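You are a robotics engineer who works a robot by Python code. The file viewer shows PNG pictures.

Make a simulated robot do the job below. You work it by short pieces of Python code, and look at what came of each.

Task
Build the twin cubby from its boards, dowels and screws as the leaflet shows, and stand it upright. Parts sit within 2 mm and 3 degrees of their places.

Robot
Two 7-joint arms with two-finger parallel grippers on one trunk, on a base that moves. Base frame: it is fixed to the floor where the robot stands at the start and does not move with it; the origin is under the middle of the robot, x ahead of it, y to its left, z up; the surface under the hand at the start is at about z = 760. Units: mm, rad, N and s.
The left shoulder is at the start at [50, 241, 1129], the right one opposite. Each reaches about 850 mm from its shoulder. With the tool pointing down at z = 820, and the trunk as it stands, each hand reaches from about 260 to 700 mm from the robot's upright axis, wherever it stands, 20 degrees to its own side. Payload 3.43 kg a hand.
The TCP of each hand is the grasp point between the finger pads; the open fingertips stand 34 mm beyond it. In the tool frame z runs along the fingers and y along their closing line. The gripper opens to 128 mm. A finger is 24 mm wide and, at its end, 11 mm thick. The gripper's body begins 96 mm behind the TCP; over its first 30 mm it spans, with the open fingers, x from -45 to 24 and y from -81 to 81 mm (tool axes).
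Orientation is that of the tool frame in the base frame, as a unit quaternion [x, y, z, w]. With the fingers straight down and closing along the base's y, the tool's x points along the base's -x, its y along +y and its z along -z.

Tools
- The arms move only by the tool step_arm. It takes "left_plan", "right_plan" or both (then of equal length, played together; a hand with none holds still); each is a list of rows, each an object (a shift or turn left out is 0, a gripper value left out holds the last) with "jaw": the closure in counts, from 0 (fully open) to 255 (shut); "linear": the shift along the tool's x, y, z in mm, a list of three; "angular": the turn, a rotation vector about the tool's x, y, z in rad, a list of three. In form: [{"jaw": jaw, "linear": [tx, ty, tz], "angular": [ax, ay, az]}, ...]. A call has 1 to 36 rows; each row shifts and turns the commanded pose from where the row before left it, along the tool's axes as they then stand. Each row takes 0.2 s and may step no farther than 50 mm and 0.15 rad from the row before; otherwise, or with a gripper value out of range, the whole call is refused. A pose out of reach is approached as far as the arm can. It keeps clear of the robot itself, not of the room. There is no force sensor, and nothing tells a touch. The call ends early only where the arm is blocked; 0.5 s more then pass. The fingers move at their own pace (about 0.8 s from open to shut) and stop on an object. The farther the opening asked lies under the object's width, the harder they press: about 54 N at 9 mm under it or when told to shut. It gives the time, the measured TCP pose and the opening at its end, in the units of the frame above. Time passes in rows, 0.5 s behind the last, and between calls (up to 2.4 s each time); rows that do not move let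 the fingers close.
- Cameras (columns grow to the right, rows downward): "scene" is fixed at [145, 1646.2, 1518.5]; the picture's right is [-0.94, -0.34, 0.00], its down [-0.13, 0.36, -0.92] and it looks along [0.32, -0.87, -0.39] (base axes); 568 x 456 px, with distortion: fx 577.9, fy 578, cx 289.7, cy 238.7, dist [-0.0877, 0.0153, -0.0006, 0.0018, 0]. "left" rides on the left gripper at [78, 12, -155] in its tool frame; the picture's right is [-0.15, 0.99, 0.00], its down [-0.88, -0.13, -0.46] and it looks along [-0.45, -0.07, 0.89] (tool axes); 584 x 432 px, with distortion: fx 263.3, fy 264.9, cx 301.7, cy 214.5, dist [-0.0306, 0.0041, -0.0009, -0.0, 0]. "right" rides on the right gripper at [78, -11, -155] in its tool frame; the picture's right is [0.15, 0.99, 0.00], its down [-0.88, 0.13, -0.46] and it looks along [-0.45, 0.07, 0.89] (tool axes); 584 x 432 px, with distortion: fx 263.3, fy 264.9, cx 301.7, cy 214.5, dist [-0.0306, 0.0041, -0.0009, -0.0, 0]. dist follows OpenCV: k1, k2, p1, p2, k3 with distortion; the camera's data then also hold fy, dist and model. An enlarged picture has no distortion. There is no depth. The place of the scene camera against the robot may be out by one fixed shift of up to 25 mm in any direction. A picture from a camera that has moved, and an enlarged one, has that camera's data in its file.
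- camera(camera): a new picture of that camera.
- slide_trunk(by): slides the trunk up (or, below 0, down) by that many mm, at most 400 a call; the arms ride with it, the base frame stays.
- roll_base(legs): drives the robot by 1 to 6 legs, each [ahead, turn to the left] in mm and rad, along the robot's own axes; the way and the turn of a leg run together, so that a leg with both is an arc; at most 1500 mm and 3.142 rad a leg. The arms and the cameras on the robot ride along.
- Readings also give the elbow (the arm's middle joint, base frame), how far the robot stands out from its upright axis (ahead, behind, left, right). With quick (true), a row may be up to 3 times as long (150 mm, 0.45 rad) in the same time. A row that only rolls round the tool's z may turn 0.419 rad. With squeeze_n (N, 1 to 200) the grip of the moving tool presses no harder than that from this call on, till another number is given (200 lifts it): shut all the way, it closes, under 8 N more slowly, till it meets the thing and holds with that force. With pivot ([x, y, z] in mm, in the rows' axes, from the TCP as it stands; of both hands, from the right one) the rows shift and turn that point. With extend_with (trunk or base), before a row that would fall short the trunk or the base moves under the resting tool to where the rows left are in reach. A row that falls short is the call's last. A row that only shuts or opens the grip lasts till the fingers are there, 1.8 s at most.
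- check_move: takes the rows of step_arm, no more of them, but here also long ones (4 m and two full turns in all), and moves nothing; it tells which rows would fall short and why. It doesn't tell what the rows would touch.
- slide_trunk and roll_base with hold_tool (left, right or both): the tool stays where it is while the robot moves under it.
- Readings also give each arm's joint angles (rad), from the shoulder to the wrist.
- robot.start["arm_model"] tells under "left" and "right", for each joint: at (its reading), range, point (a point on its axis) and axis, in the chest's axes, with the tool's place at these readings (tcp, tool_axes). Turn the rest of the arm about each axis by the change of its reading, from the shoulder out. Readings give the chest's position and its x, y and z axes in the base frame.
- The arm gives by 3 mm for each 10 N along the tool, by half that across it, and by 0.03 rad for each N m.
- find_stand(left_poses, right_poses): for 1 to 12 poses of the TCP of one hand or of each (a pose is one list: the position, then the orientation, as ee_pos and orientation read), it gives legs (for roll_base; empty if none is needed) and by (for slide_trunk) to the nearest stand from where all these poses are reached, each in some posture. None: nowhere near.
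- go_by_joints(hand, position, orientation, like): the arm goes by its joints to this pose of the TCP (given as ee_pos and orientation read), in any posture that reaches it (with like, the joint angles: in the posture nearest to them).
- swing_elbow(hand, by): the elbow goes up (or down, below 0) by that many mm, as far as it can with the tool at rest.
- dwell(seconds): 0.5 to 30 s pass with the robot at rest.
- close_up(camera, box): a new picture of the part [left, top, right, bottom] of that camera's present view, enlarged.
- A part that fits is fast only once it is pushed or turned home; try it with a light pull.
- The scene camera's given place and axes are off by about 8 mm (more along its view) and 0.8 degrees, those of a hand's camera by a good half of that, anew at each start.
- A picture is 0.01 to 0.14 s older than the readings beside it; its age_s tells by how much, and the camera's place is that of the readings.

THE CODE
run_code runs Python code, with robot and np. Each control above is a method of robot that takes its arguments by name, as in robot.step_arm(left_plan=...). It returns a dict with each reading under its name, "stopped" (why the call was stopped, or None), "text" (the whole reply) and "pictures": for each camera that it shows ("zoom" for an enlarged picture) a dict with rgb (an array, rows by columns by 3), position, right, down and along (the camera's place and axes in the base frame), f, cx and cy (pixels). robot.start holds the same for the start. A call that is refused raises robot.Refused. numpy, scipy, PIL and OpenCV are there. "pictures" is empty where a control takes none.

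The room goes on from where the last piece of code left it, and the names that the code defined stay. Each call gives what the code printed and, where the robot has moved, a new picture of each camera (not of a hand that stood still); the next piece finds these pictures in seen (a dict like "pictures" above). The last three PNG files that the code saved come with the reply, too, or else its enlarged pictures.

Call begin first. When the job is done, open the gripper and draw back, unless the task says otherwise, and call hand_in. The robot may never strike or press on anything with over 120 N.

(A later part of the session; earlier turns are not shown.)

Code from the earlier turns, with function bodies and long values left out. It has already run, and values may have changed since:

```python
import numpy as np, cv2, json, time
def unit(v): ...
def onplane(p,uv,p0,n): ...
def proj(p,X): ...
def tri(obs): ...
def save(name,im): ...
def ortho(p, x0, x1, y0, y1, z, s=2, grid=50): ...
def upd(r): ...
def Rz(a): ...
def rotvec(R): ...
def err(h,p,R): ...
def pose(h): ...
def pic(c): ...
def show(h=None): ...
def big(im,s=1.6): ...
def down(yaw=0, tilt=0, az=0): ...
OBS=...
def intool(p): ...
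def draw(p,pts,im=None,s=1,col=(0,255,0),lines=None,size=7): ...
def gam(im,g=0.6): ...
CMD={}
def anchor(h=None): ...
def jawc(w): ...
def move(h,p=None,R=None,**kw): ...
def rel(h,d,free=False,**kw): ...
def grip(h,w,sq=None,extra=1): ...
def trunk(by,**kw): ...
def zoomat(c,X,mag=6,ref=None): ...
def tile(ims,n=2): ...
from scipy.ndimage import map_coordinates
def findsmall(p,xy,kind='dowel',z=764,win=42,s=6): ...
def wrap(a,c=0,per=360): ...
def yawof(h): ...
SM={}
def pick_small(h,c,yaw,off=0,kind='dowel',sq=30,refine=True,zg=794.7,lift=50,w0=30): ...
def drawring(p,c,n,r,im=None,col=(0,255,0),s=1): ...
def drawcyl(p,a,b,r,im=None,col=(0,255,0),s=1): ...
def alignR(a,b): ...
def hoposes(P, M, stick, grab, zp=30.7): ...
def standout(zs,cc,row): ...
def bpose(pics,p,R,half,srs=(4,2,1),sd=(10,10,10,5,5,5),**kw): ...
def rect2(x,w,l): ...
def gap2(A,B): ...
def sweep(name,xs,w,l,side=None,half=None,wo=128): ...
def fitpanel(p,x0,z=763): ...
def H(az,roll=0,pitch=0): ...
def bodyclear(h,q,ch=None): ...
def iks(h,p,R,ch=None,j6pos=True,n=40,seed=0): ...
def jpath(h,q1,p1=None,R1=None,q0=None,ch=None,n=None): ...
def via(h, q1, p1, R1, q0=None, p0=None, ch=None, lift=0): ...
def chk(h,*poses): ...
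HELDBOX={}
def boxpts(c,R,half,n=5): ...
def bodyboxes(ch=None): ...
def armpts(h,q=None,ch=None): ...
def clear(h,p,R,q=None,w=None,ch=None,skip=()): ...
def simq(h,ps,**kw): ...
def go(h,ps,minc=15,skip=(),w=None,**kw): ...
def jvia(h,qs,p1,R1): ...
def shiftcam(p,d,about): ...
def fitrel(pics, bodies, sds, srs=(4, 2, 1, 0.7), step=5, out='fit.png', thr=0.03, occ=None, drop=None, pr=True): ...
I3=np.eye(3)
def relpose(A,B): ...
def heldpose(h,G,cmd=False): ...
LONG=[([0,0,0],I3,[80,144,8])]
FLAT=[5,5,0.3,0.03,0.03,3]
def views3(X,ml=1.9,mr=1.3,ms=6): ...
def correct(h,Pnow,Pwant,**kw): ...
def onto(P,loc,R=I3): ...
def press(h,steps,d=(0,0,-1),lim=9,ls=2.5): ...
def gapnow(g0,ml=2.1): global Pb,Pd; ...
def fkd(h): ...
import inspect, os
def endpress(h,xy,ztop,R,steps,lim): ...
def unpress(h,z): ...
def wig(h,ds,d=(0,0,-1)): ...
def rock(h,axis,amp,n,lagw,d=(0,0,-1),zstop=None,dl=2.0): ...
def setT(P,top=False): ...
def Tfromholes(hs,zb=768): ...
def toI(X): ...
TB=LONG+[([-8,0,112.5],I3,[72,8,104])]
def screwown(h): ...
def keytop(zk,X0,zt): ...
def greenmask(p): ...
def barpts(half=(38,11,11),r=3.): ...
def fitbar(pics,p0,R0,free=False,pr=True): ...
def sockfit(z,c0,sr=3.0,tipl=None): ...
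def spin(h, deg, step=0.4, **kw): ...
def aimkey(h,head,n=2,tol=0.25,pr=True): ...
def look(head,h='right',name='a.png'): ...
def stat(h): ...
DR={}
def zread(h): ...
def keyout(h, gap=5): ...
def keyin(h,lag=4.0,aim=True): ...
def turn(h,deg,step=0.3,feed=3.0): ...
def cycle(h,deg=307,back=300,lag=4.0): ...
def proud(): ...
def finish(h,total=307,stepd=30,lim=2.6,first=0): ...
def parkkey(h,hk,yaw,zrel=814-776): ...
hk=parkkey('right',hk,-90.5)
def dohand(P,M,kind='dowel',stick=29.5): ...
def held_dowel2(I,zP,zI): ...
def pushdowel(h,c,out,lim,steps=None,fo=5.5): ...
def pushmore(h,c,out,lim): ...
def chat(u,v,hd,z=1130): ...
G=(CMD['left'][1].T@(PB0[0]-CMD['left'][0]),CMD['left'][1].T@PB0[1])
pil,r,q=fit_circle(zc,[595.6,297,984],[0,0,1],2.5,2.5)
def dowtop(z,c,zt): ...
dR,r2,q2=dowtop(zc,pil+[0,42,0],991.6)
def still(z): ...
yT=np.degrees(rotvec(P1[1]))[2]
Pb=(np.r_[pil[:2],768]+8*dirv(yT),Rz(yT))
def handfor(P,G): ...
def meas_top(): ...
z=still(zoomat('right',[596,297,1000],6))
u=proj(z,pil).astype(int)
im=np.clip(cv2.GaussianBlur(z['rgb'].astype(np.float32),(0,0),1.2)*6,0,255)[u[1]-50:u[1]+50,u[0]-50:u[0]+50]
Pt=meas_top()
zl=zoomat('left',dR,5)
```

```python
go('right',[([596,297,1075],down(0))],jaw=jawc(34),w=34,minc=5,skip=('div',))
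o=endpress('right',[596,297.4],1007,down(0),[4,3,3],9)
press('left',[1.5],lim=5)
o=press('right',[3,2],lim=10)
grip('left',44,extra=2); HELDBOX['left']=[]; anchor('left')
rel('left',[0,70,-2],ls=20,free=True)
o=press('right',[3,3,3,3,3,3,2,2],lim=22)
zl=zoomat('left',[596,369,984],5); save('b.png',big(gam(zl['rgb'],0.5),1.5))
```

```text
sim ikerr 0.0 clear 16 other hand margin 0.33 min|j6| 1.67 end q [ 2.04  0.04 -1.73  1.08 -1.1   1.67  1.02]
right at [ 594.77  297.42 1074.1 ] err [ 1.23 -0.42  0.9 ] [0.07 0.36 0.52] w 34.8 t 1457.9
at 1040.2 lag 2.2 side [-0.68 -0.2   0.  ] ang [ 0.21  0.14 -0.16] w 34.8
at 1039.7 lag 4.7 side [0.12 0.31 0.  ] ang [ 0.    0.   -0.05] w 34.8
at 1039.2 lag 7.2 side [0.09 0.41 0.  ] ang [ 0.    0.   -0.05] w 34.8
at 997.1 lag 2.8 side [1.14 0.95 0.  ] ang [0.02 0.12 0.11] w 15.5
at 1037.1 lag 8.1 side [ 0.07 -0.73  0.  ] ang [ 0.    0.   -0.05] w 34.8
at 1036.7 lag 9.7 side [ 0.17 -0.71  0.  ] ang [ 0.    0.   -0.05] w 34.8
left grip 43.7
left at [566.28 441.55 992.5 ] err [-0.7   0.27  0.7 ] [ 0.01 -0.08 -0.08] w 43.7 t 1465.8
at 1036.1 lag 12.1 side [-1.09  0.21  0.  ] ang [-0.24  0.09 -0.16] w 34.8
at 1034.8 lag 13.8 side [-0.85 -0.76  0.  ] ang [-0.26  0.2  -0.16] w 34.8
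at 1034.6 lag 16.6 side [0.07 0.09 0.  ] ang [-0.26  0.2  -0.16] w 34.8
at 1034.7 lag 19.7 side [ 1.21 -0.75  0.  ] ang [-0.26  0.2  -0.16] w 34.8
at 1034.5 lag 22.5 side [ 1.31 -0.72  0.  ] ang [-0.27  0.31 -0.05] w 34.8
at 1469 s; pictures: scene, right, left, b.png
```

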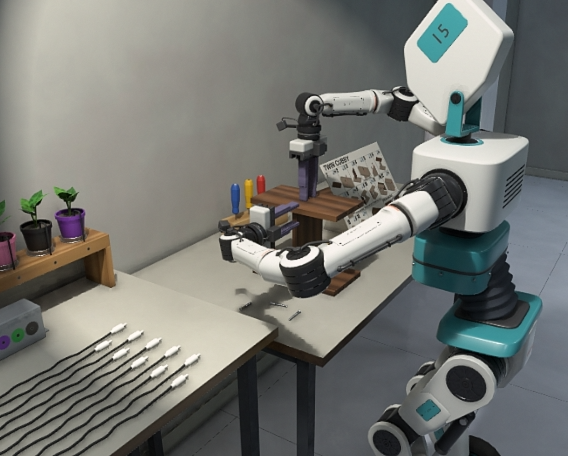

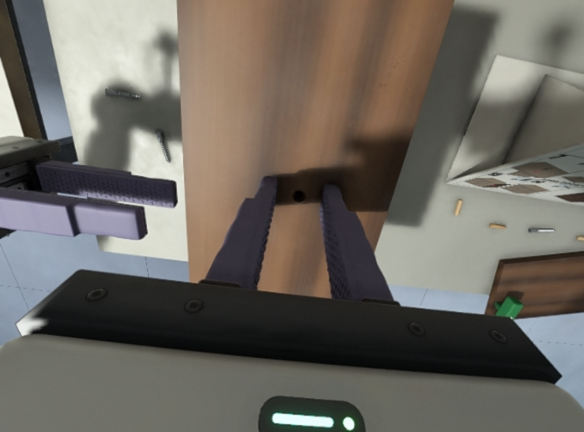

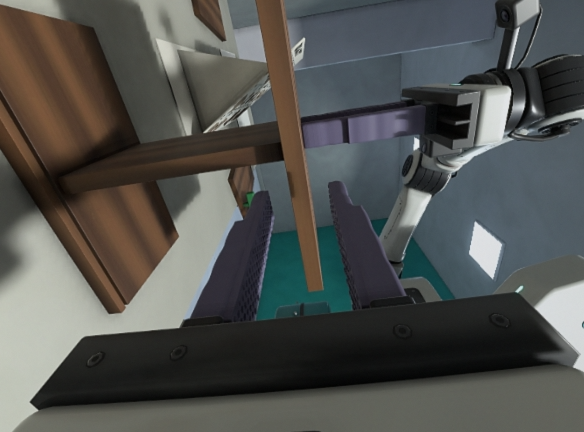

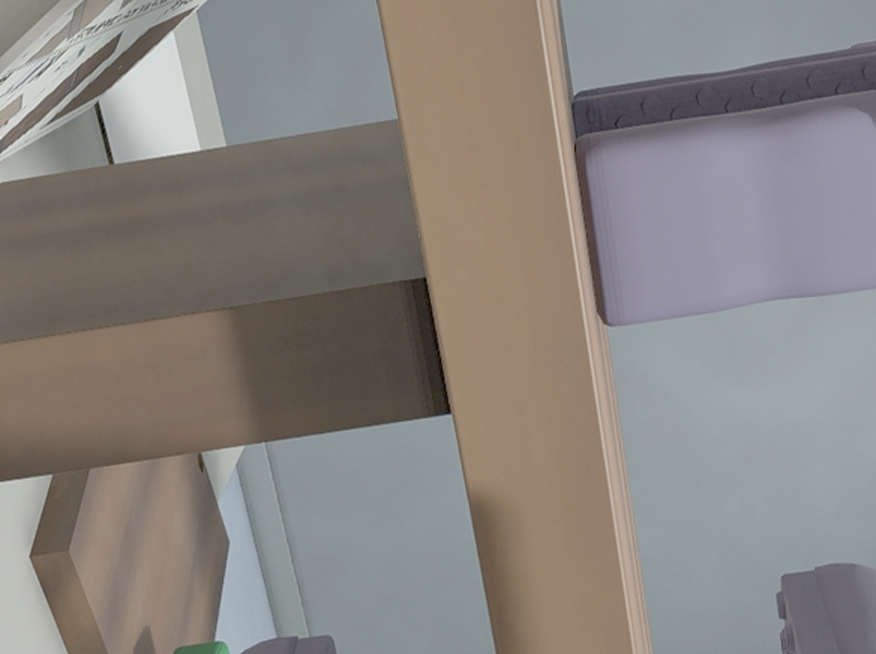

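```python
unpress('right',1045); anchor('right')
def setH(P,side=0):
    OBS['bottom']=(P[0],P[1],[80,144,8]); OBS['div']=(*onto(P,[-8,0,112]),[72,8,104]); OBS['top']=(*onto(P,[0,0,224]),[80,144,8])
setH(Pb)
go('right',[([596,297,1090],down(0)),([500,130,1130],down(0))],minc=5,verbose=False)
go('left',[([560,500,990],H(-90,-90)),([520,520,960],H(-90,0)),([490,540,930],down(-90,45,-90)),([482,546,860],down(-90))],jaw=jawc(50),w=50)
for M in ([400,0,1060],[380,0,1050],[430,0,1060]):
    HP,HI=hoposes('left',M,29.5,11,29.5); print(M)
    simq('left',[([482,546,1000],down(-90)),(HP[0]-HP[1][:,2]*40,HP[1]),HP,(HP[0]-HP[1][:,0]*48,HP[1])],w=26,skip=('other',)); simq('right',[(HI[0]-HI[1][:,2]*110,HI[1]),HI],w=26,skip=('other',))
```

```text
sim ikerr 0.0 clear 33 top margin 0.20 min|j6| 1.72 end q [ 2.2   0.64 -1.63  1.71 -1.02  1.8   1.12]
sim ikerr 0.0 clear 54 top margin 0.34 min|j6| 1.26 end q [ 1.14  1.06 -1.2   2.12 -1.75  1.67 -0.55]
left at [482.39 546.38 860.4 ] err [-0.39 -0.38 -0.4 ] [ 0.34 -0.12 -0.17] w 49.6 t 1479.7
[400, 0, 1060]
sim ikerr 0.0 clear -6 top margin 0.13 min|j6| 1.14 end q [ 1.45  0.96 -1.22  2.03 -1.14  1.14 -0.54]
sim ikerr 0.0 clear 35 top margin 0.55 min|j6| 1.07 end q [ 1.72  0.8  -1.39  1.96 -1.06  1.07  1.15]
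[380, 0, 1050]
sim ikerr 0.0 clear -3 top margin 0.13 min|j6| 1.10 end q [ 1.41  1.   -1.22  2.11 -1.16  1.1  -0.51]
sim ikerr 0.0 clear 25 top margin 0.46 min|j6| 1.03 end q [ 1.71  0.83 -1.39  2.05 -1.09  1.03  1.2 ]
[430, 0, 1060]
sim ikerr 0.0 clear -6 top margin 0.13 min|j6| 1.16 end q [ 1.46  0.9  -1.23  1.91 -1.12  1.16 -0.61]
sim ikerr 0.0 clear 35 top margin 0.67 min|j6| 1.10 end q [ 1.71  0.75 -1.39  1.84 -1.04  1.1   1.07]
at 1480 s; pictures: scene, right, left
```

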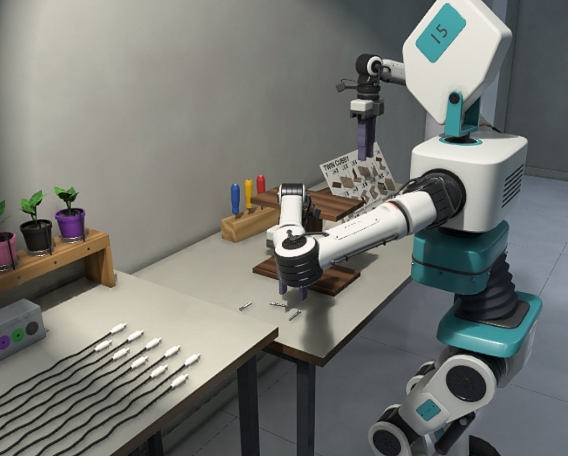

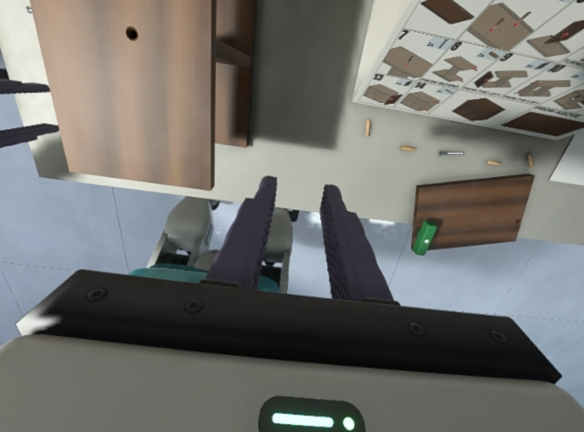

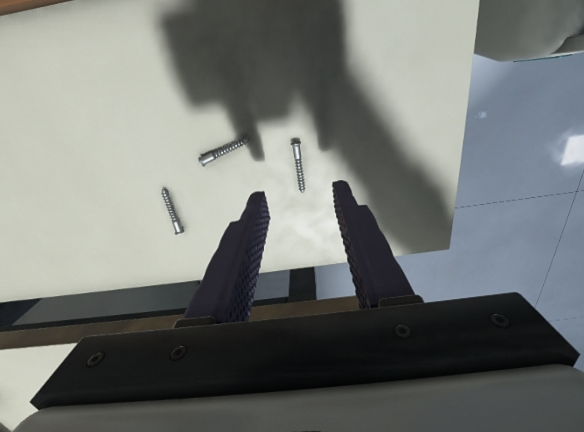

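```python
z=zoomat('left',[*SM['s4'][0],764],3); c,a,im=findsmall(z,SM['s4'][0],'screw'); save('find.png',cv2.resize(im,None,fx=.5,fy=.5))
yw=wrap(a,-90,180); pick_small('left',c,yw,off=4.5,kind='screw',sq=40,refine=False); SM.pop('s4')
z0=zoomat('left',CMD['left'][0]+CMD['left'][1]@[8,0,30],4)
go('left',[([482,546,1000],down(-90)),([490,480,1110],down(-90,30,-90))],verbose=False)
zP,zI=dohand('left',[410,0,1110],'screw',29.3)
pI,RI=zI['tool']
t=intool(z0); im0=drawring(t,[29.5,0,29.7],[1,0,0],5,gam(z0['rgb'],0.7))
im=drawcyl(zP,pI+RI@[0,0,23],pI+RI@[0,0,73],3.5,gam(zP['rgb'],0.7))
save('a.png',tile([im,gam(zI['rgb'],0.7),im0]))
```

```text
screw [481.41 541.21] ang -91.1 len 47.3 wid 3.3
left at [480.26 545.01 795.6 ] err [ 1.22  0.7  -0.9 ] [-0.09  0.07  0.17] w 29.7 t 1481.8
left grip 5.5
width after lift 5.5
sim ikerr 0.0 clear 58 top margin 0.13 min|j6| 1.64 end q [ 1.72  1.07 -1.15  1.89 -0.99  1.64 -0.57]
sim ikerr 0.0 clear 126 top margin 0.60 min|j6| 1.41 end q [ 1.97  0.86 -1.31  1.69 -0.78  1.41  1.04]
sim ikerr 0.0 clear 92 top margin 0.33 min|j6| 1.34 end q [ 1.69  0.84 -1.14  1.84 -0.98  1.34 -0.45]
right grip 8.6
left grip 26.4
at 1499 s; pictures: scene, right, left, find.png, a.png
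```

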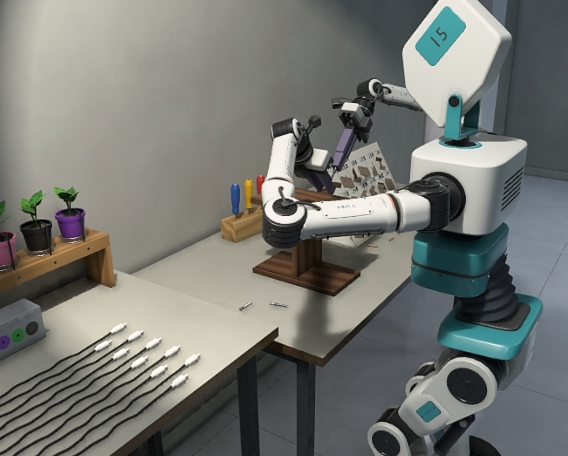

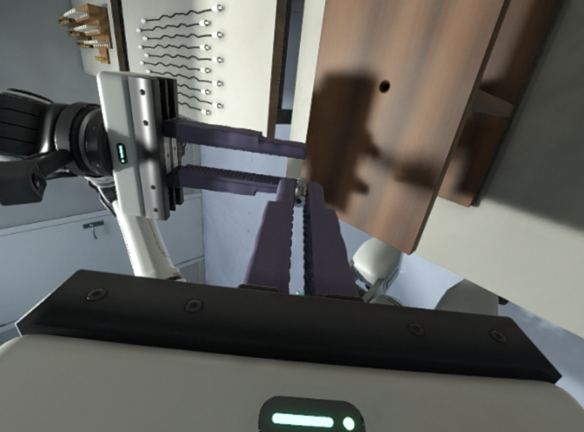

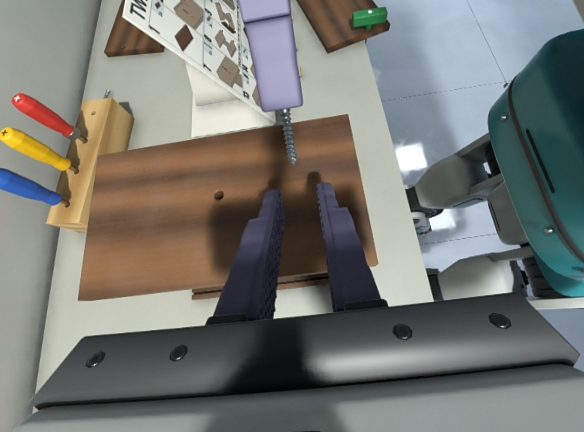

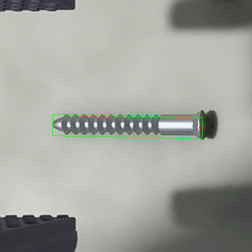

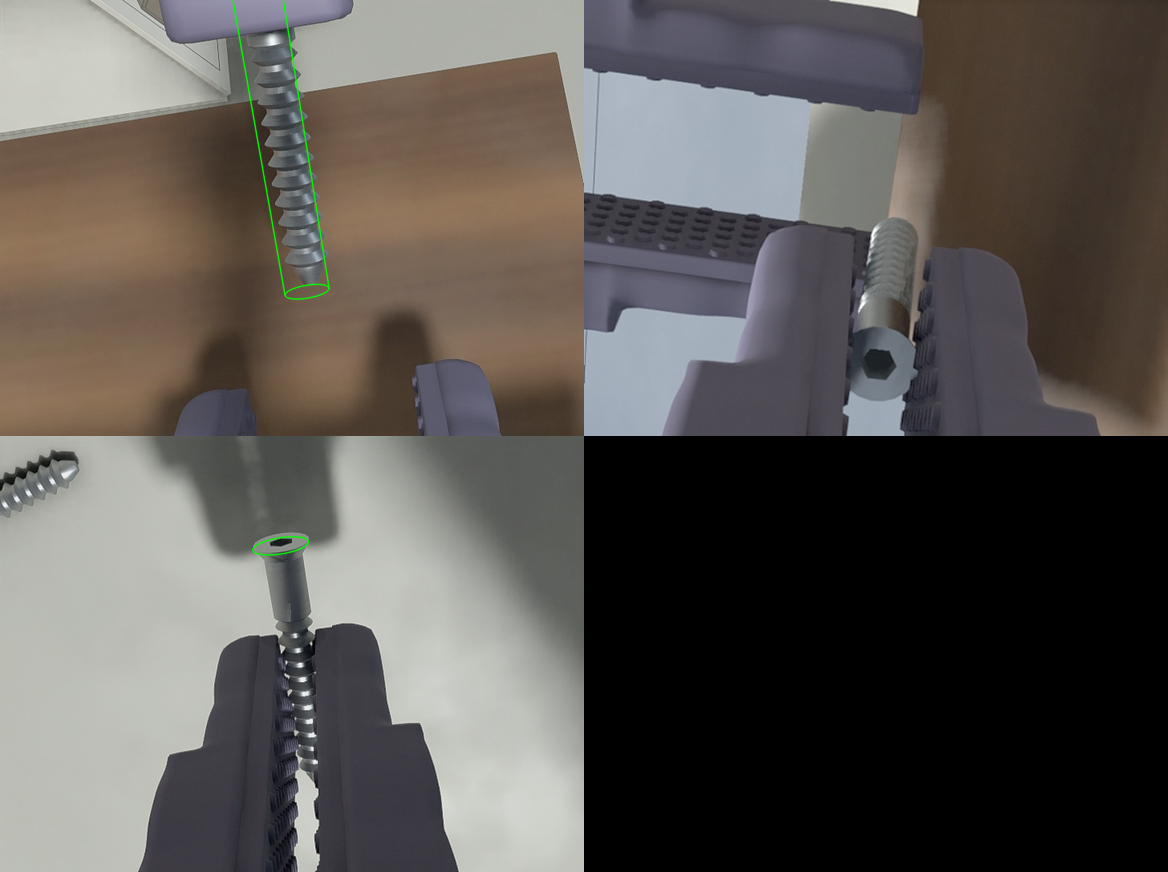

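```python
def screwpose(zP,zI,hd,lt,tip,top):
    pI,RI=zI['tool']; t=intool(zI); toI=lambda X:RI.T@(X-pI)
    b=toI(onplane(zP,tip,pI+RI@[0,2,0],RI[:,1])); a=toI(onplane(zP,top,pI+RI@[0,0.5,0],RI[:,1])); zt=b[2]
    h_=onplane(t,hd,[0,0,zt-49.5],[0,0,1]); l=onplane(t,lt,[0,0,zt-5.3],[0,0,1]); ax=unit(l-h_); ax[0]=0.5*(ax[0]+(b[0]-a[0])/(b[2]-a[2]))
    tp=l+ax*5.3; print('own head',h_,'tip',tp,'other: tip',b,'top',a); tp[0]=0.7*tp[0]+0.3*b[0]; return tp,unit(ax)
SCR,sax=screwpose(zP,zI,[295,364],[309,241],[310,283],[272,42]); print(SCR,sax)
HELDBOX['right']=[(np.array([0,0,55.]),I3,[4,4,20])]
go('left',[([510,430,1090],CMD['left'][1]),([530,520,1000],H(-90,0,-20))],jaw=jawc(56),w=56,squeeze_n=200,verbose=False)
go('right',[([480,170,1150],down(0,25,90)),([430,20,1130],down(0))],verbose=False)
gp=onto(Pb,[5,0,112])[0]; RL=H(yT-180)
go('left',[(gp-RL[:,2]*125+[0,0,20],RL)],w=56)
V=[pic('left'),zoomat('scene',Pb[0]+[0,0,100],4)]
HB=TB+[([0,0,224],I3,[80,144,8])]; HB[1]=([-8,0,112],I3,[72,8,104])
P1,=fitrel(V,[(*Pb,HB)],[FLAT],srs=(4,2,1)); print(P1[0],np.degrees(rotvec(P1[1])))
```

```text
own head [-0.45  0.32 22.87] tip [ 0.21  2.25 72.37] other: tip [-0.59  2.   72.37] top [-0.98  0.5  36.18]
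[-0.03  2.25 72.37] [0.01 0.04 1.  ]
sim ikerr 0.0 clear 51 top margin 0.59 min|j6| 1.39 end q [ 0.53  1.08 -0.79  1.46 -0.    1.42 -1.88]
sim ikerr 0.0 clear 72 held-top margin 0.03 min|j6| 1.55 end q [ 2.22  1.03 -1.51  1.98 -0.99  1.98  1.07]
sim ikerr 0.0 clear 38 div margin 0.74 min|j6| 1.27 end q [ 0.74  0.82 -0.96  1.24 -0.42  1.27 -1.8 ]
left at [596.75 434.56 899.4 ] err [-0.83  0.88  0.6 ] [ 0.22 -0.38 -0.19] w 56.4 t 1504.9
fitrel n [400, 391] inl 0.77 cams [[0.0, -0.0, -0.0], [1.4, 1.5, -7.5]]
[595.28 306.22 768.01] [-0.   -0.   90.42]
at 1505 s; pictures: scene, right, left, fit.png
```

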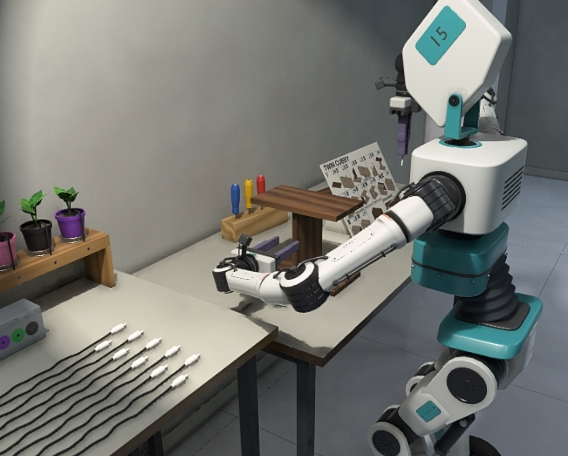

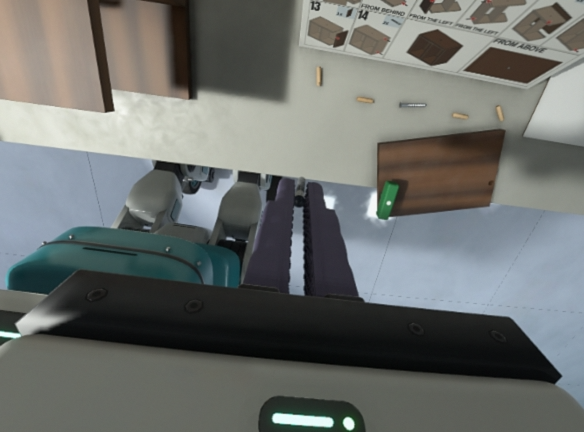

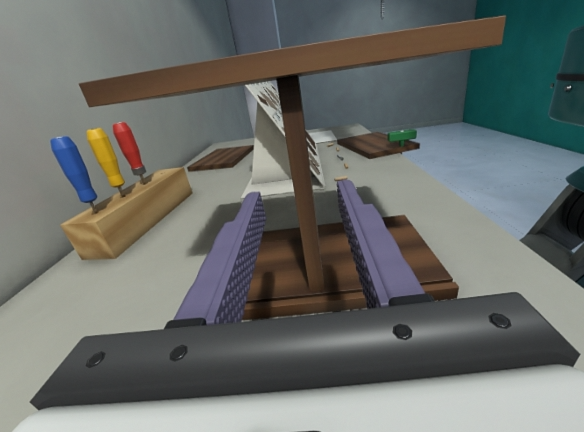

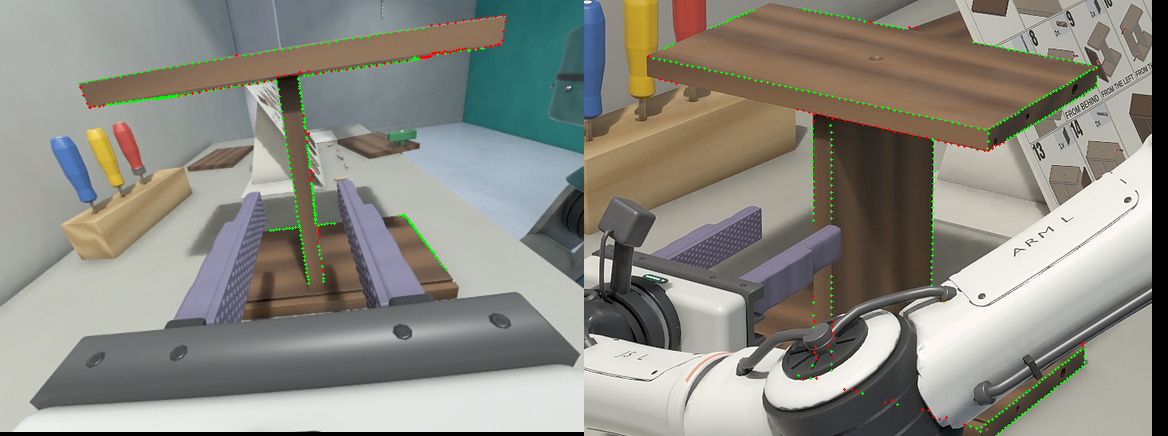

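```python
Pb=(np.array([595.6,305.8,768.]),Rz(90.2)); gp=onto(Pb,[5,0,112])[0]; RL=H(90.2-180)
go('left',[(gp,RL)],skip=('div',),ls=20,w=56,minc=10); w=grip('left',0,200,2)
def takeasm(h,P,boxes):
    global G
    G=(CMD[h][1].T@(P[0]-CMD[h][0]),CMD[h][1].T@P[1]); HELDBOX[h]=[(G[0]+G[1]@np.array(c,float),G[1]@R,hf) for c,R,hf in boxes]
    for k in ('div','bottom','top','sideL','sideR','panel'): OBS.pop(k,None)
takeasm('left',Pb,HB)
rel('left',[0,0,15],ls=8,verbose=False)
trunk(90)
go('left',[([500,240,895],H(-90))],minc=5,ls=25)
o=press('left',[8,4,3,2],lim=1.8)
Pb=heldpose('left',G); print(Pb[0],np.degrees(rotvec(Pb[1]))); setH(Pb); HELDBOX['left']=[]
hole=onto(Pb,[-8,0,232])[0]; hole[2]=1000
def hoverscrew(h,hole,SCR,sax,yaw=0):
    RS=down(yaw)@alignR(sax,[0,0,1]); b=-RS[:,0]*14
    go(h,[(hole-RS@SCR+b+[0,0,55],RS)],verbose=False)
    move(h,hole-RS@SCR+b+[0,0,24],RS,ls=15,verbose=False); upd(robot.dwell(seconds=0.8))
    z=zoomat(h,hole,6); c,q,im=csfit(z,hole); print('hole',c,'q %.2f'%q); off=z['tool'][0]-CMD[h][0]; off[2]=0
    move(h,c-off-RS@SCR+[0,0,3],RS,ls=10,free=False,verbose=False); return c,im
def csfit(z,c0,sr=4.0,r=5.45):
    s=15; W=8+sr; c0=np.array(c0,float)
    im=ortho(z,c0[0]-W,c0[0]+W,c0[1]-W,c0[1]+W,c0[2],s,0); L=np.log(cv2.GaussianBlur(im.astype(np.float32),(0,0),2).mean(2)+8)
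    def samp(Q): return map_coordinates(L,[(c0[0]+W-Q[...,0])*s,(c0[1]+W-Q[...,1])*s],order=1,mode='nearest')
    th=np.radians(np.arange(0,360,7.5)); D=np.c_[np.cos(th),np.sin(th)]; c=c0[:2].copy()
    def score(C):
        o1,o2=samp(C[:,None]+(r+0.3)*D),samp(C[:,None]+(r+0.9)*D)
        return (np.minimum(abs(samp(C[:,None]+(r-0.3)*D)-o1),0.12)-np.minimum(abs(o1-o2),0.12)).mean(1)+0.1*(o2.mean(1)-samp(C[:,None]+1.5*D).mean(1))
    for rng,stp in ((sr,0.15),(0.25,0.04)):
        g=np.arange(-rng,rng+1e-6,stp); C=c+np.array([[a,b] for a in g for b in g]); sc=score(C); c=C[sc.argmax()]
    im=gam(im,0.7); Q=c+r*D; cv2.polylines(im,[np.round(np.c_[(c0[1]+W-Q[:,1])*s,(c0[0]+W-Q[:,0])*s]).astype(np.int32)],True,(0,255,0),1)
    return np.r_[c,c0[2]],sc.max(),im
c,im=hoverscrew('right',hole,SCR,sax); save('a.png',tile([im,look(c,name=None)],1))
open('/workdir/lib28.py','w').write(''.join(inspect.getsource(f)+'\n' for f in (screwpose,takeasm,hoverscrew,csfit,setH,handfor,chat)))
```

```text
sim ikerr 0.0 clear 53 table2 margin 1.01 min|j6| 1.00 end q [ 0.75  0.61 -1.04  1.31 -0.51  1.   -1.77]
left at [594.65 311.63 879.6 ] err [ 0.93 -0.83  0.4 ] [-0.04 -0.18  0.2 ] w 56.4 t 1506.9
left grip 15.8
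chest 1217.9 None
sim ikerr 0.0 clear 15 held-table margin 0.95 min|j6| 0.79 end q [ 0.5   0.55 -1.08  1.48 -0.6   0.79 -1.92]
left at [501.12 240.53 897.1 ] err [-1.12 -0.53 -2.1 ] [-0.16 -0.08 -0.  ] w 15.8 t 1513.3
at 890.2 lag 2.2 side [0.17 0.43 0.  ] ang [-0.08 -0.04 -0.  ] w 15.8
[500.71 234.79 778.34] [ 0.13 -0.11 90.08]
sim ikerr 0.0 clear 42 held-top margin 0.44 min|j6| 1.56 end q [ 2.04  0.45 -1.65  1.81 -1.11  1.56  1.34]
hole [ 498.66  225.92 1000.  ] q 0.28
at 1520 s; pictures: scene, right, left, a.png
```

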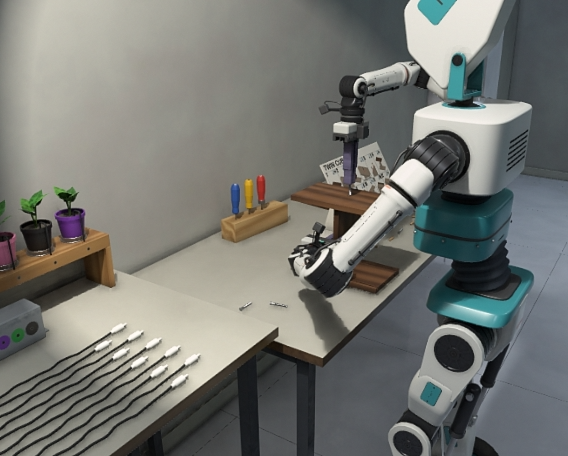

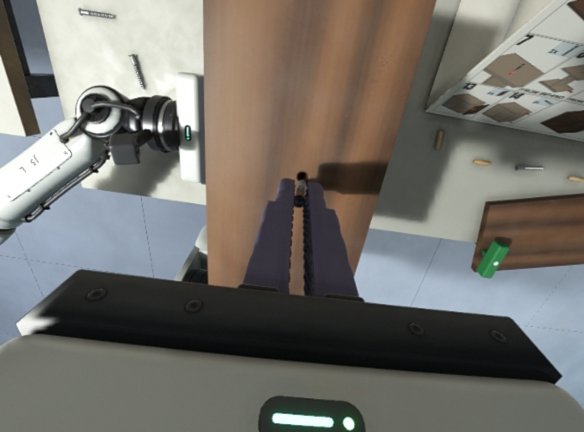

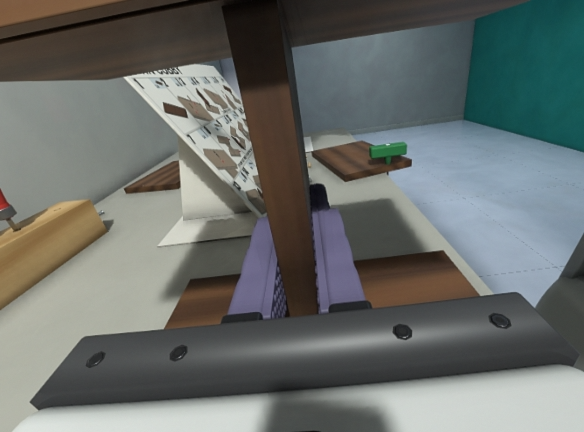

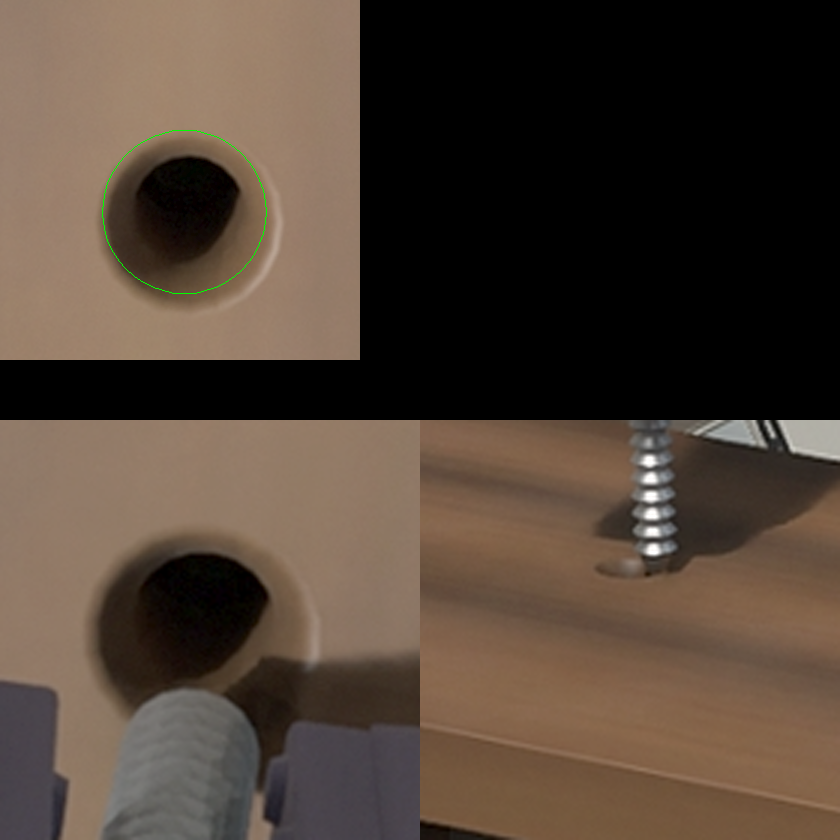

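```python
print(err('right',*CMD['right']),err('left',*CMD['left']))
rel('right',[0,0,30],ls=10)
move('left',[500,240,878.5],None,ls=4,free=False)
Pb=heldpose('left',G); print(Pb[0],np.degrees(rotvec(Pb[1]))); setH(Pb)
zz=screwown('right'); t=intool(zz)
im=drawring(t,SCR-sax*49.5,[0,0,1],5,gam(zz['rgb'],0.7)); im=drawring(t,SCR-sax*5.3,[0,0,1],3.5,im)
zs=zoomat('scene',CMD['right'][0]-[0,0,60],6); p,R=pose('right'); im2=drawcyl(zs,p+R@(SCR-sax*49.5),p+R@SCR,3.5,gam(zs['rgb'],0.8))
save('a.png',tile([im,im2]))
```

```text
(array([ 0.13, -0.62, -3.01]), array([-0.08, -0.17,  0.06])) (array([ 0.27, -1.19,  2.01]), array([-0.26, -0.01, -0.16]))
right at [ 498.35  225.48 1106.5 ] err [ 0.54  0.62 -1.11] [-0.12  0.17 -0.05] w 8.6 t 1521.0
left at [499.85 241.03 880.4 ] err [ 0.15 -1.03 -1.9 ] [-0.02 -0.09 -0.05] w 15.8 t 1521.9
[500.11 235.88 768.55] [ 0.11 -0.02 90.13]
at 1522 s; pictures: scene, right, left, a.png
```

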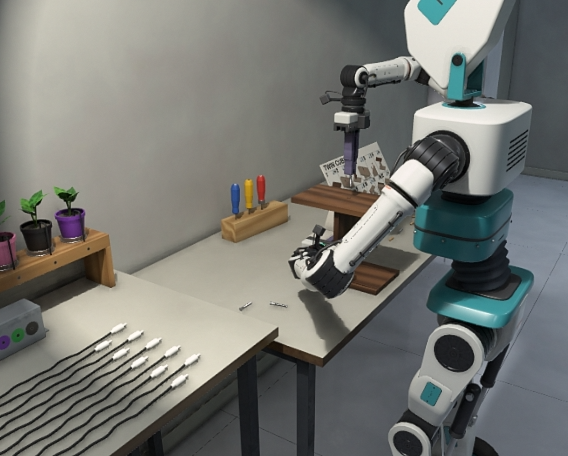

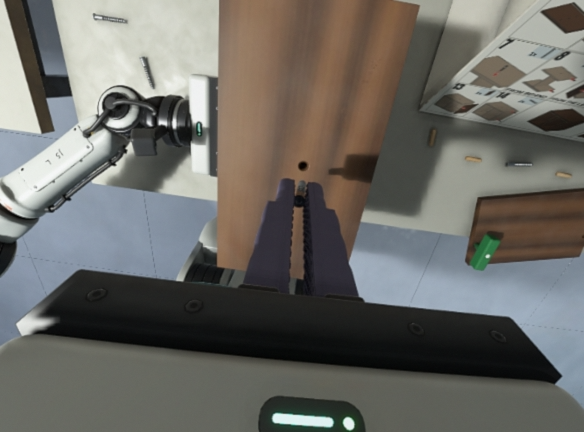

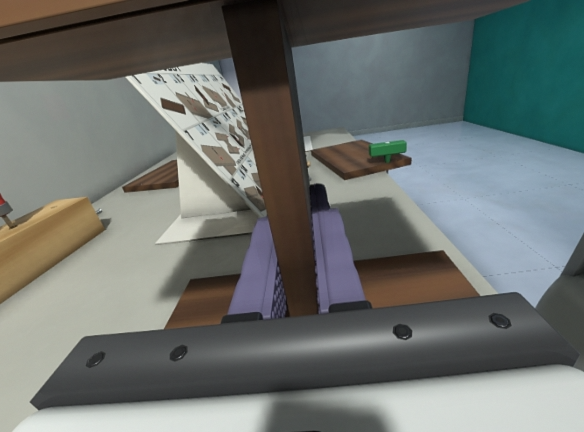

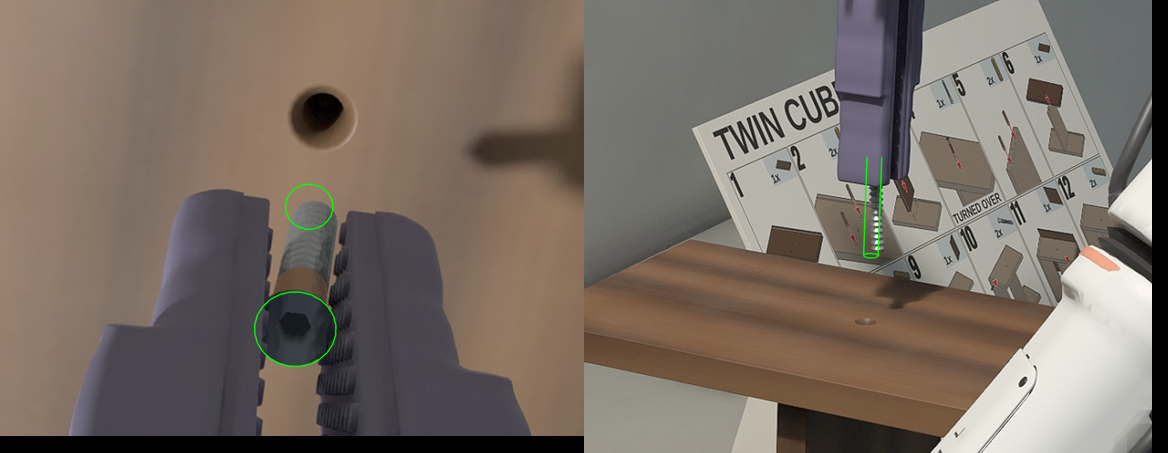

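```python
h_=onplane(t,[295,326],[0,0,22.9],[0,0,1]); l=onplane(t,[312,225],[0,0,67.1],[0,0,1]); sax=unit(l-h_); SCR=l+sax*5.3; print(SCR,sax)
hole=onto(Pb,[-8,0,232])[0]; hole[2]=1000
c,im=hoverscrew('right',hole,SCR,sax); i1=look(c,name=None)
def feedscrew(h,c,SCR,depth=17):
    for k in range(12):
        p,R=pose(h); d=c[2]-(p+R@SCR)[2]; e,a=err(h,*CMD[h])
        if d>depth or -e[2]>4.5: break
        if -e[2]>1.5 and d>3: wig(h,[[-e[0]*0.8,-e[1]*0.8,0]])
        press(h,[5 if d<0 else 3.5],lim=99)
    print('tip depth %.1f'%d); return d
d=feedscrew('right',c,SCR)
save('a.png',tile([im,i1,look(c,name=None)],1))
```

```text
[-3.21  3.26 72.38] [-0.06  0.06  1.  ]
sim ikerr 0.0 clear 51 held-top margin 0.52 min|j6| 1.49 end q [ 2.08  0.48 -1.68  1.89 -1.15  1.49  1.38]
hole [ 500.45  226.78 1000.  ] q 0.30
at 1071.1 lag 0.6 side [0.88 1.35 0.  ] ang [ 0.    0.03 -0.03] w 8.6
at 1067.9 lag 0.9 side [0.81 0.41 0.  ] ang [ 0.    0.03 -0.03] w 8.6
at 1064.8 lag 1.3 side [-1.15 -0.4   0.  ] ang [ 0.    0.03 -0.03] w 8.6
at 1061.9 lag 1.9 side [0.43 0.31 0.  ] ang [-0.13  0.12  0.08] w 8.6
cmd [ 499.07  224.67 1060.01] at [ 498.98  224.61 1061.8 ] lag 1.8 side [0.09 0.06 0.  ] ang [ 0.    0.03 -0.15]
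at 1059.2 lag 2.7 side [ 0.62 -0.42  0.  ] ang [ 0.    0.03 -0.15] w 8.6
cmd [ 498.57  225.01 1056.51] at [ 499.61  225.8  1058.2 ] lag 1.7 side [-1.04 -0.79  0.  ] ang [ 0.    0.03 -0.03]
at 1055.5 lag 2.5 side [-0.29  0.74  0.  ] ang [ 0.    0.03 -0.15] w 8.6
tip depth 17.0
at 1531 s; pictures: scene, right, left, a.png
```

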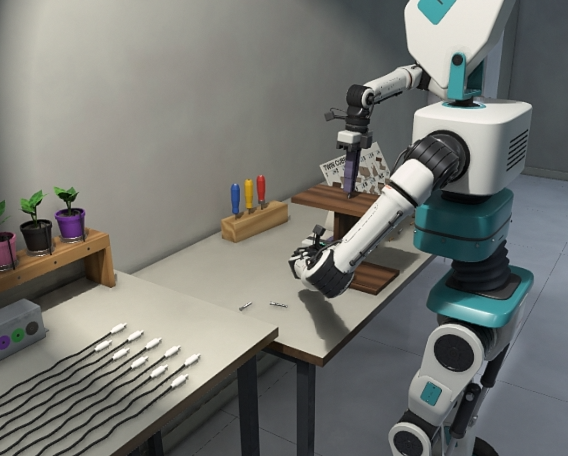

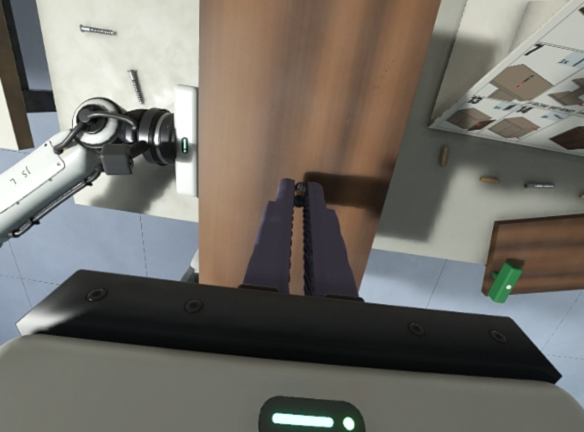

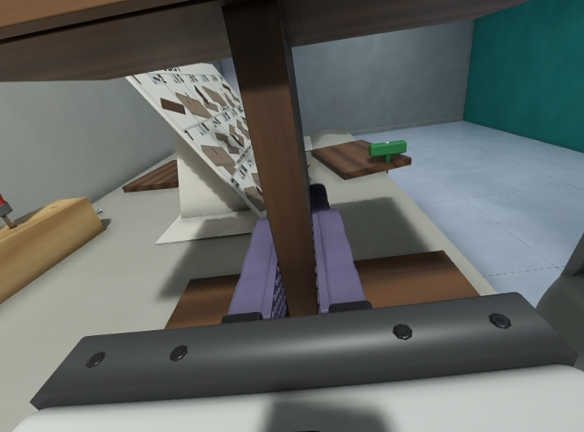

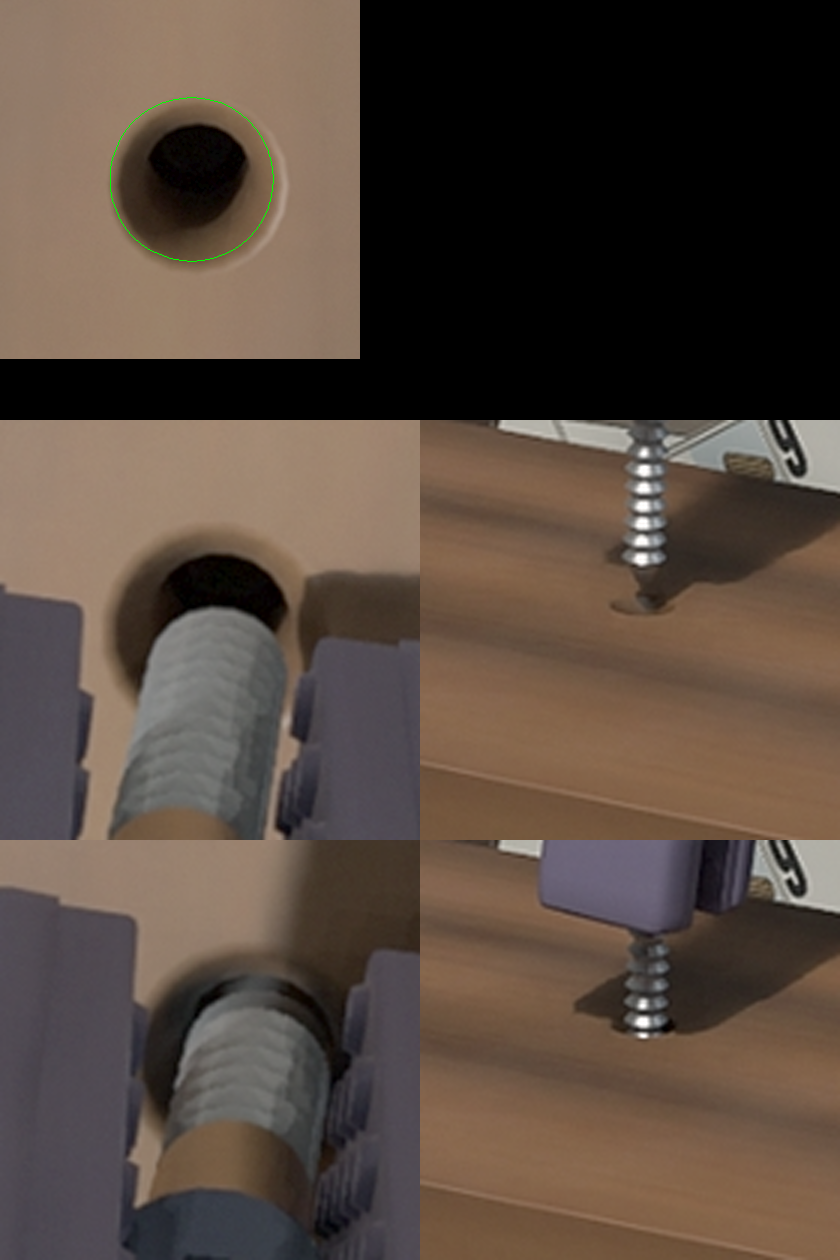

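```python
src='''
def takekey(h,hk,yaw=-90,zf=776):
    kb=np.array([hk[0],hk[1],zf+40.])
    move(h,kb+[0,0,54],down(yaw),jaw=jawc(110),verbose=False,squeeze_n=200); upd(robot.dwell(seconds=0.8))
    z=zoomat(h,kb,2.5); c,a=keytop(z,kb,zf+40); off=z['tool'][0]-CMD[h][0]; off[2]=0
    if np.linalg.norm(c[:2]-hk[:2])>6: raise RuntimeError('key leans or has moved')
    move(h,np.r_[c[:2],zf+38]-off,down(wrap(a+90,yaw,180)),ls=12,jaw=jawc(100),free=False,verbose=False)
    w=grip(h,0,200,2)
    if not 72<w<78: raise RuntimeError('bad grip')
    rel(h,[0,0,20],ls=6,verbose=False); rel(h,[0,0,105],ls=15,verbose=False,free=True)
    HELDBOX[h]=[(np.array([0,0,80.]),I3,[3,3,50])]; OBS.pop('key',None)
def keytip(h,zt=127.):
    upd(robot.dwell(seconds=0.5)); z=zoomat(h,CMD[h][0]+CMD[h][1]@[0,0,zt-10],6); t=intool(z)
    F=np.log(cv2.GaussianBlur(z['rgb'].astype(np.float32),(0,0),0.7)+8)
    def samp(X):
        uv=proj(t,X); return np.stack([map_coordinates(F[...,k],[uv[:,1],uv[:,0]],order=1,mode='nearest') for k in range(3)],-1)
    def edge(X,n): return np.minimum(np.linalg.norm(samp(X+0.25*n)-samp(X-0.25*n),axis=1),0.6).mean()
    zz=np.arange(zt-22,zt-1,1.5); best=[]
    ys=np.arange(-2.5,3.1,0.1)
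    y=ys[np.argmax([sum(edge(np.c_[0*zz,0*zz+y+k*2.31,zz],np.array([0,1.,0])) for k in(-1,1)) for y in ys])]
    xs=np.arange(-7,7.1,0.1); g=np.linspace(0,1,6)[:,None]; V=np.array([[0,-2.31,zt],[2,-1.15,zt],[2,1.15,zt],[0,2.31,zt]])
    sc=[sum(edge(V[i]*(1-g)+V[i+1]*g+[x,y,0],unit(np.cross(V[i+1]-V[i],[0,0,1]))) for i in range(3)) for x in xs]; x=xs[np.argmax(sc)]
    im=draw(t,V+[x,y,0],gam(z['rgb'],0.7),1,(0,255,0),[(0,1),(1,2),(2,3)]); u=proj(t,[x,y,zt]).astype(int)
    print('key tip x %.2f y %.2f score %.2f'%(x,y,max(sc))); return np.array([x,y,zt]),big(im[u[1]-50:u[1]+50,u[0]-50:u[0]+50],3)
'''
open('/workdir/lib29.py','w').write(src+inspect.getsource(feedscrew)); exec(src)
press('right',[2],lim=9); rel('right',[0,0,3],verbose=False)
grip('right',30,extra=2); HELDBOX['right']=[]; anchor('right'); rel('right',[0,0,45],ls=12,verbose=False,free=True)
cS=c.copy()
go('right',[([440,80,1110],down(0)),([360,-130,1020],down(-45)),([324,-169,900],down(-90))],jaw=jawc(110),w=110,verbose=False)
takekey('right',hk)
go('right',[([345,-130,1060],down(-90)),([420,50,1190],down(-90)),([cS[0]+12,cS[1],1185],down(-90))],verbose=False)
KT,im=keytip('right'); save('a.png',im); show('right')
```

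```text
at 1054.6 lag 3.6 side [-0.5  -0.86  0.  ] ang [-0.11  0.01 -0.04] w 8.6
right grip 30.2
sim ikerr 0.0 clear 50 key margin 0.19 min|j6| 1.09 end q [ 0.96  1.95 -1.44  2.28 -1.7   1.09  1.94]
mark [ 323.22 -169.    816.  ] rect [ 322.9 -173. ] [75.7 27.6] ang -1.0
right grip 74.9
sim ikerr 0.0 clear 54 held-top margin 0.07 min|j6| 1.64 end q [ 2.19  0.36 -1.72  1.6  -0.99  1.64  2.77]
key tip x 0.50 y -0.10 score 1.64
right p [ 511.73  227.24 1186.  ] z [0.002, -0.004, -1.0] y [-1.0, 0.001, -0.002] w 74.9 q [2.171, 0.365, -1.686, 1.602, -1.011, 1.662, 2.794] elb [ 394.  -46. 1385.]
at 1553 s; pictures: scene, right, left, a.png
```

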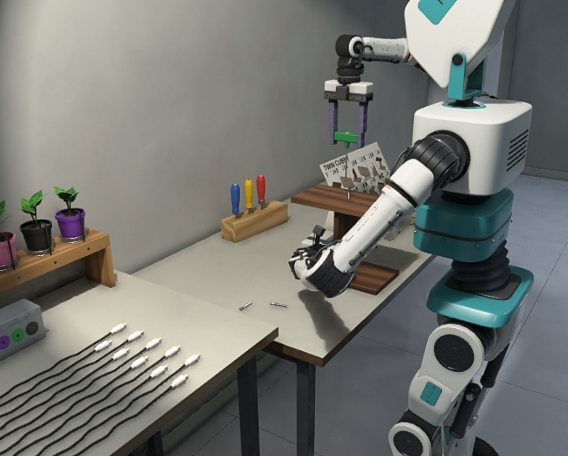

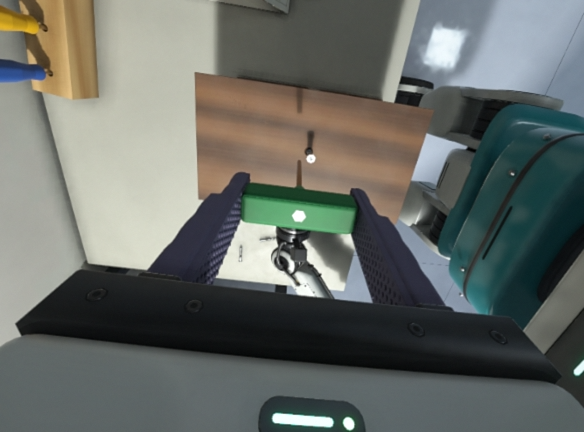

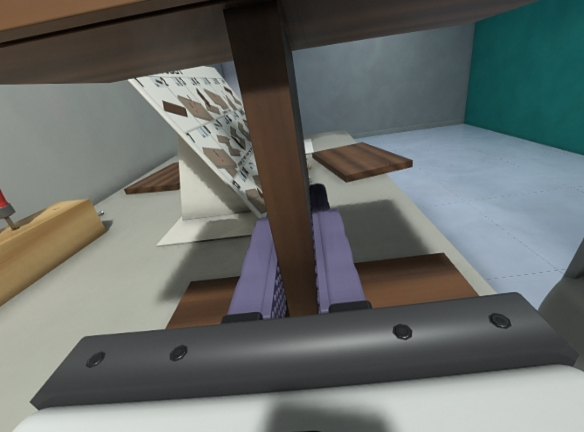

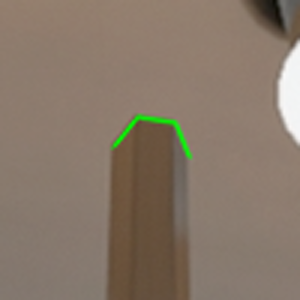

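```python
def startscrew(h,cS,proud0=31.5,Yend=-78.7,ymax=236):
    head=np.r_[cS[:2],cS[2]+proud0]
    move(h,[cS[0],cS[1],head[2]+KT[2]+26],None,verbose=False); Z=[]; S=[]; y=yawof(h)
    for yw in (0,180):
        spin(h,yw-y); y=yw; upd(robot.dwell(seconds=0.6)); z=zoomat(h,head,6); Z.append(z); S.append(sockfit(z,head,3.5))
    X,res=tri([(z,proj(z,s[0])) for s,z in zip(S,Z)]); a=np.degrees(np.angle(sum(s[3]*np.exp(6j*np.radians(s[1])) for s in S)))/6
    print('head',X,res,'hex',[round(s[1],1) for s in S],'q',[round(s[2],2) for s in S])
    head=np.r_[X[:2],0.5*(X[2]+head[2])]; Y0=ymax-((ymax-(a-90))%60)
    if abs(X[2]-cS[2]-proud0)>3.5: save('a.png',tile([s[4] for s in S])); raise RuntimeError('head height odd')
    spin(h,Y0-y); move(h,[head[0],head[1],head[2]+KT[2]+6],None,ls=10,free=False,verbose=False)
    DR.update(zin=head[2]+KT[2]-2.7,head=head,face=cS[2]); dz=keyin(h,3.5); print('Y0 %.0f seat %+.1f'%(Y0,dz),'off',DR['off'])
    i1=look(head,h,None); d=np.r_[cS[:2]-head[:2],0]; wig(h,[d*0.8]); DR['head']=head+d*0.8
    e,a=turn(h,Y0-Yend); DR['zin']=zread(h); print('z %.1f proud %.1f twist %.2f'%(DR['zin'],proud(),a[2]))
    save('a.png',tile([tile([cv2.resize(s[4],(420,420)) for s in S]),i1,look(DR['head'],h,None)],1))
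startscrew('right',cS)
```

```text
head [ 498.1   226.32 1030.93] [0.28 0.28] hex [np.float64(36.4), np.float64(37.9)] q [np.float32(0.79), np.float32(0.92)]
Y0 187 seat +0.3 off [ 0.13 -0.9   0.  ]
cmd [ 500.68  230.38 1152.01] at [ 501.09  229.69 1154.6 ] lag 2.6 side [-0.41  0.69  0.  ] ang [ 0.06 -0.01 -0.04]
z 1153.4 proud 29.1 twist -0.73
at 1579 s; pictures: scene, right, a.png
```

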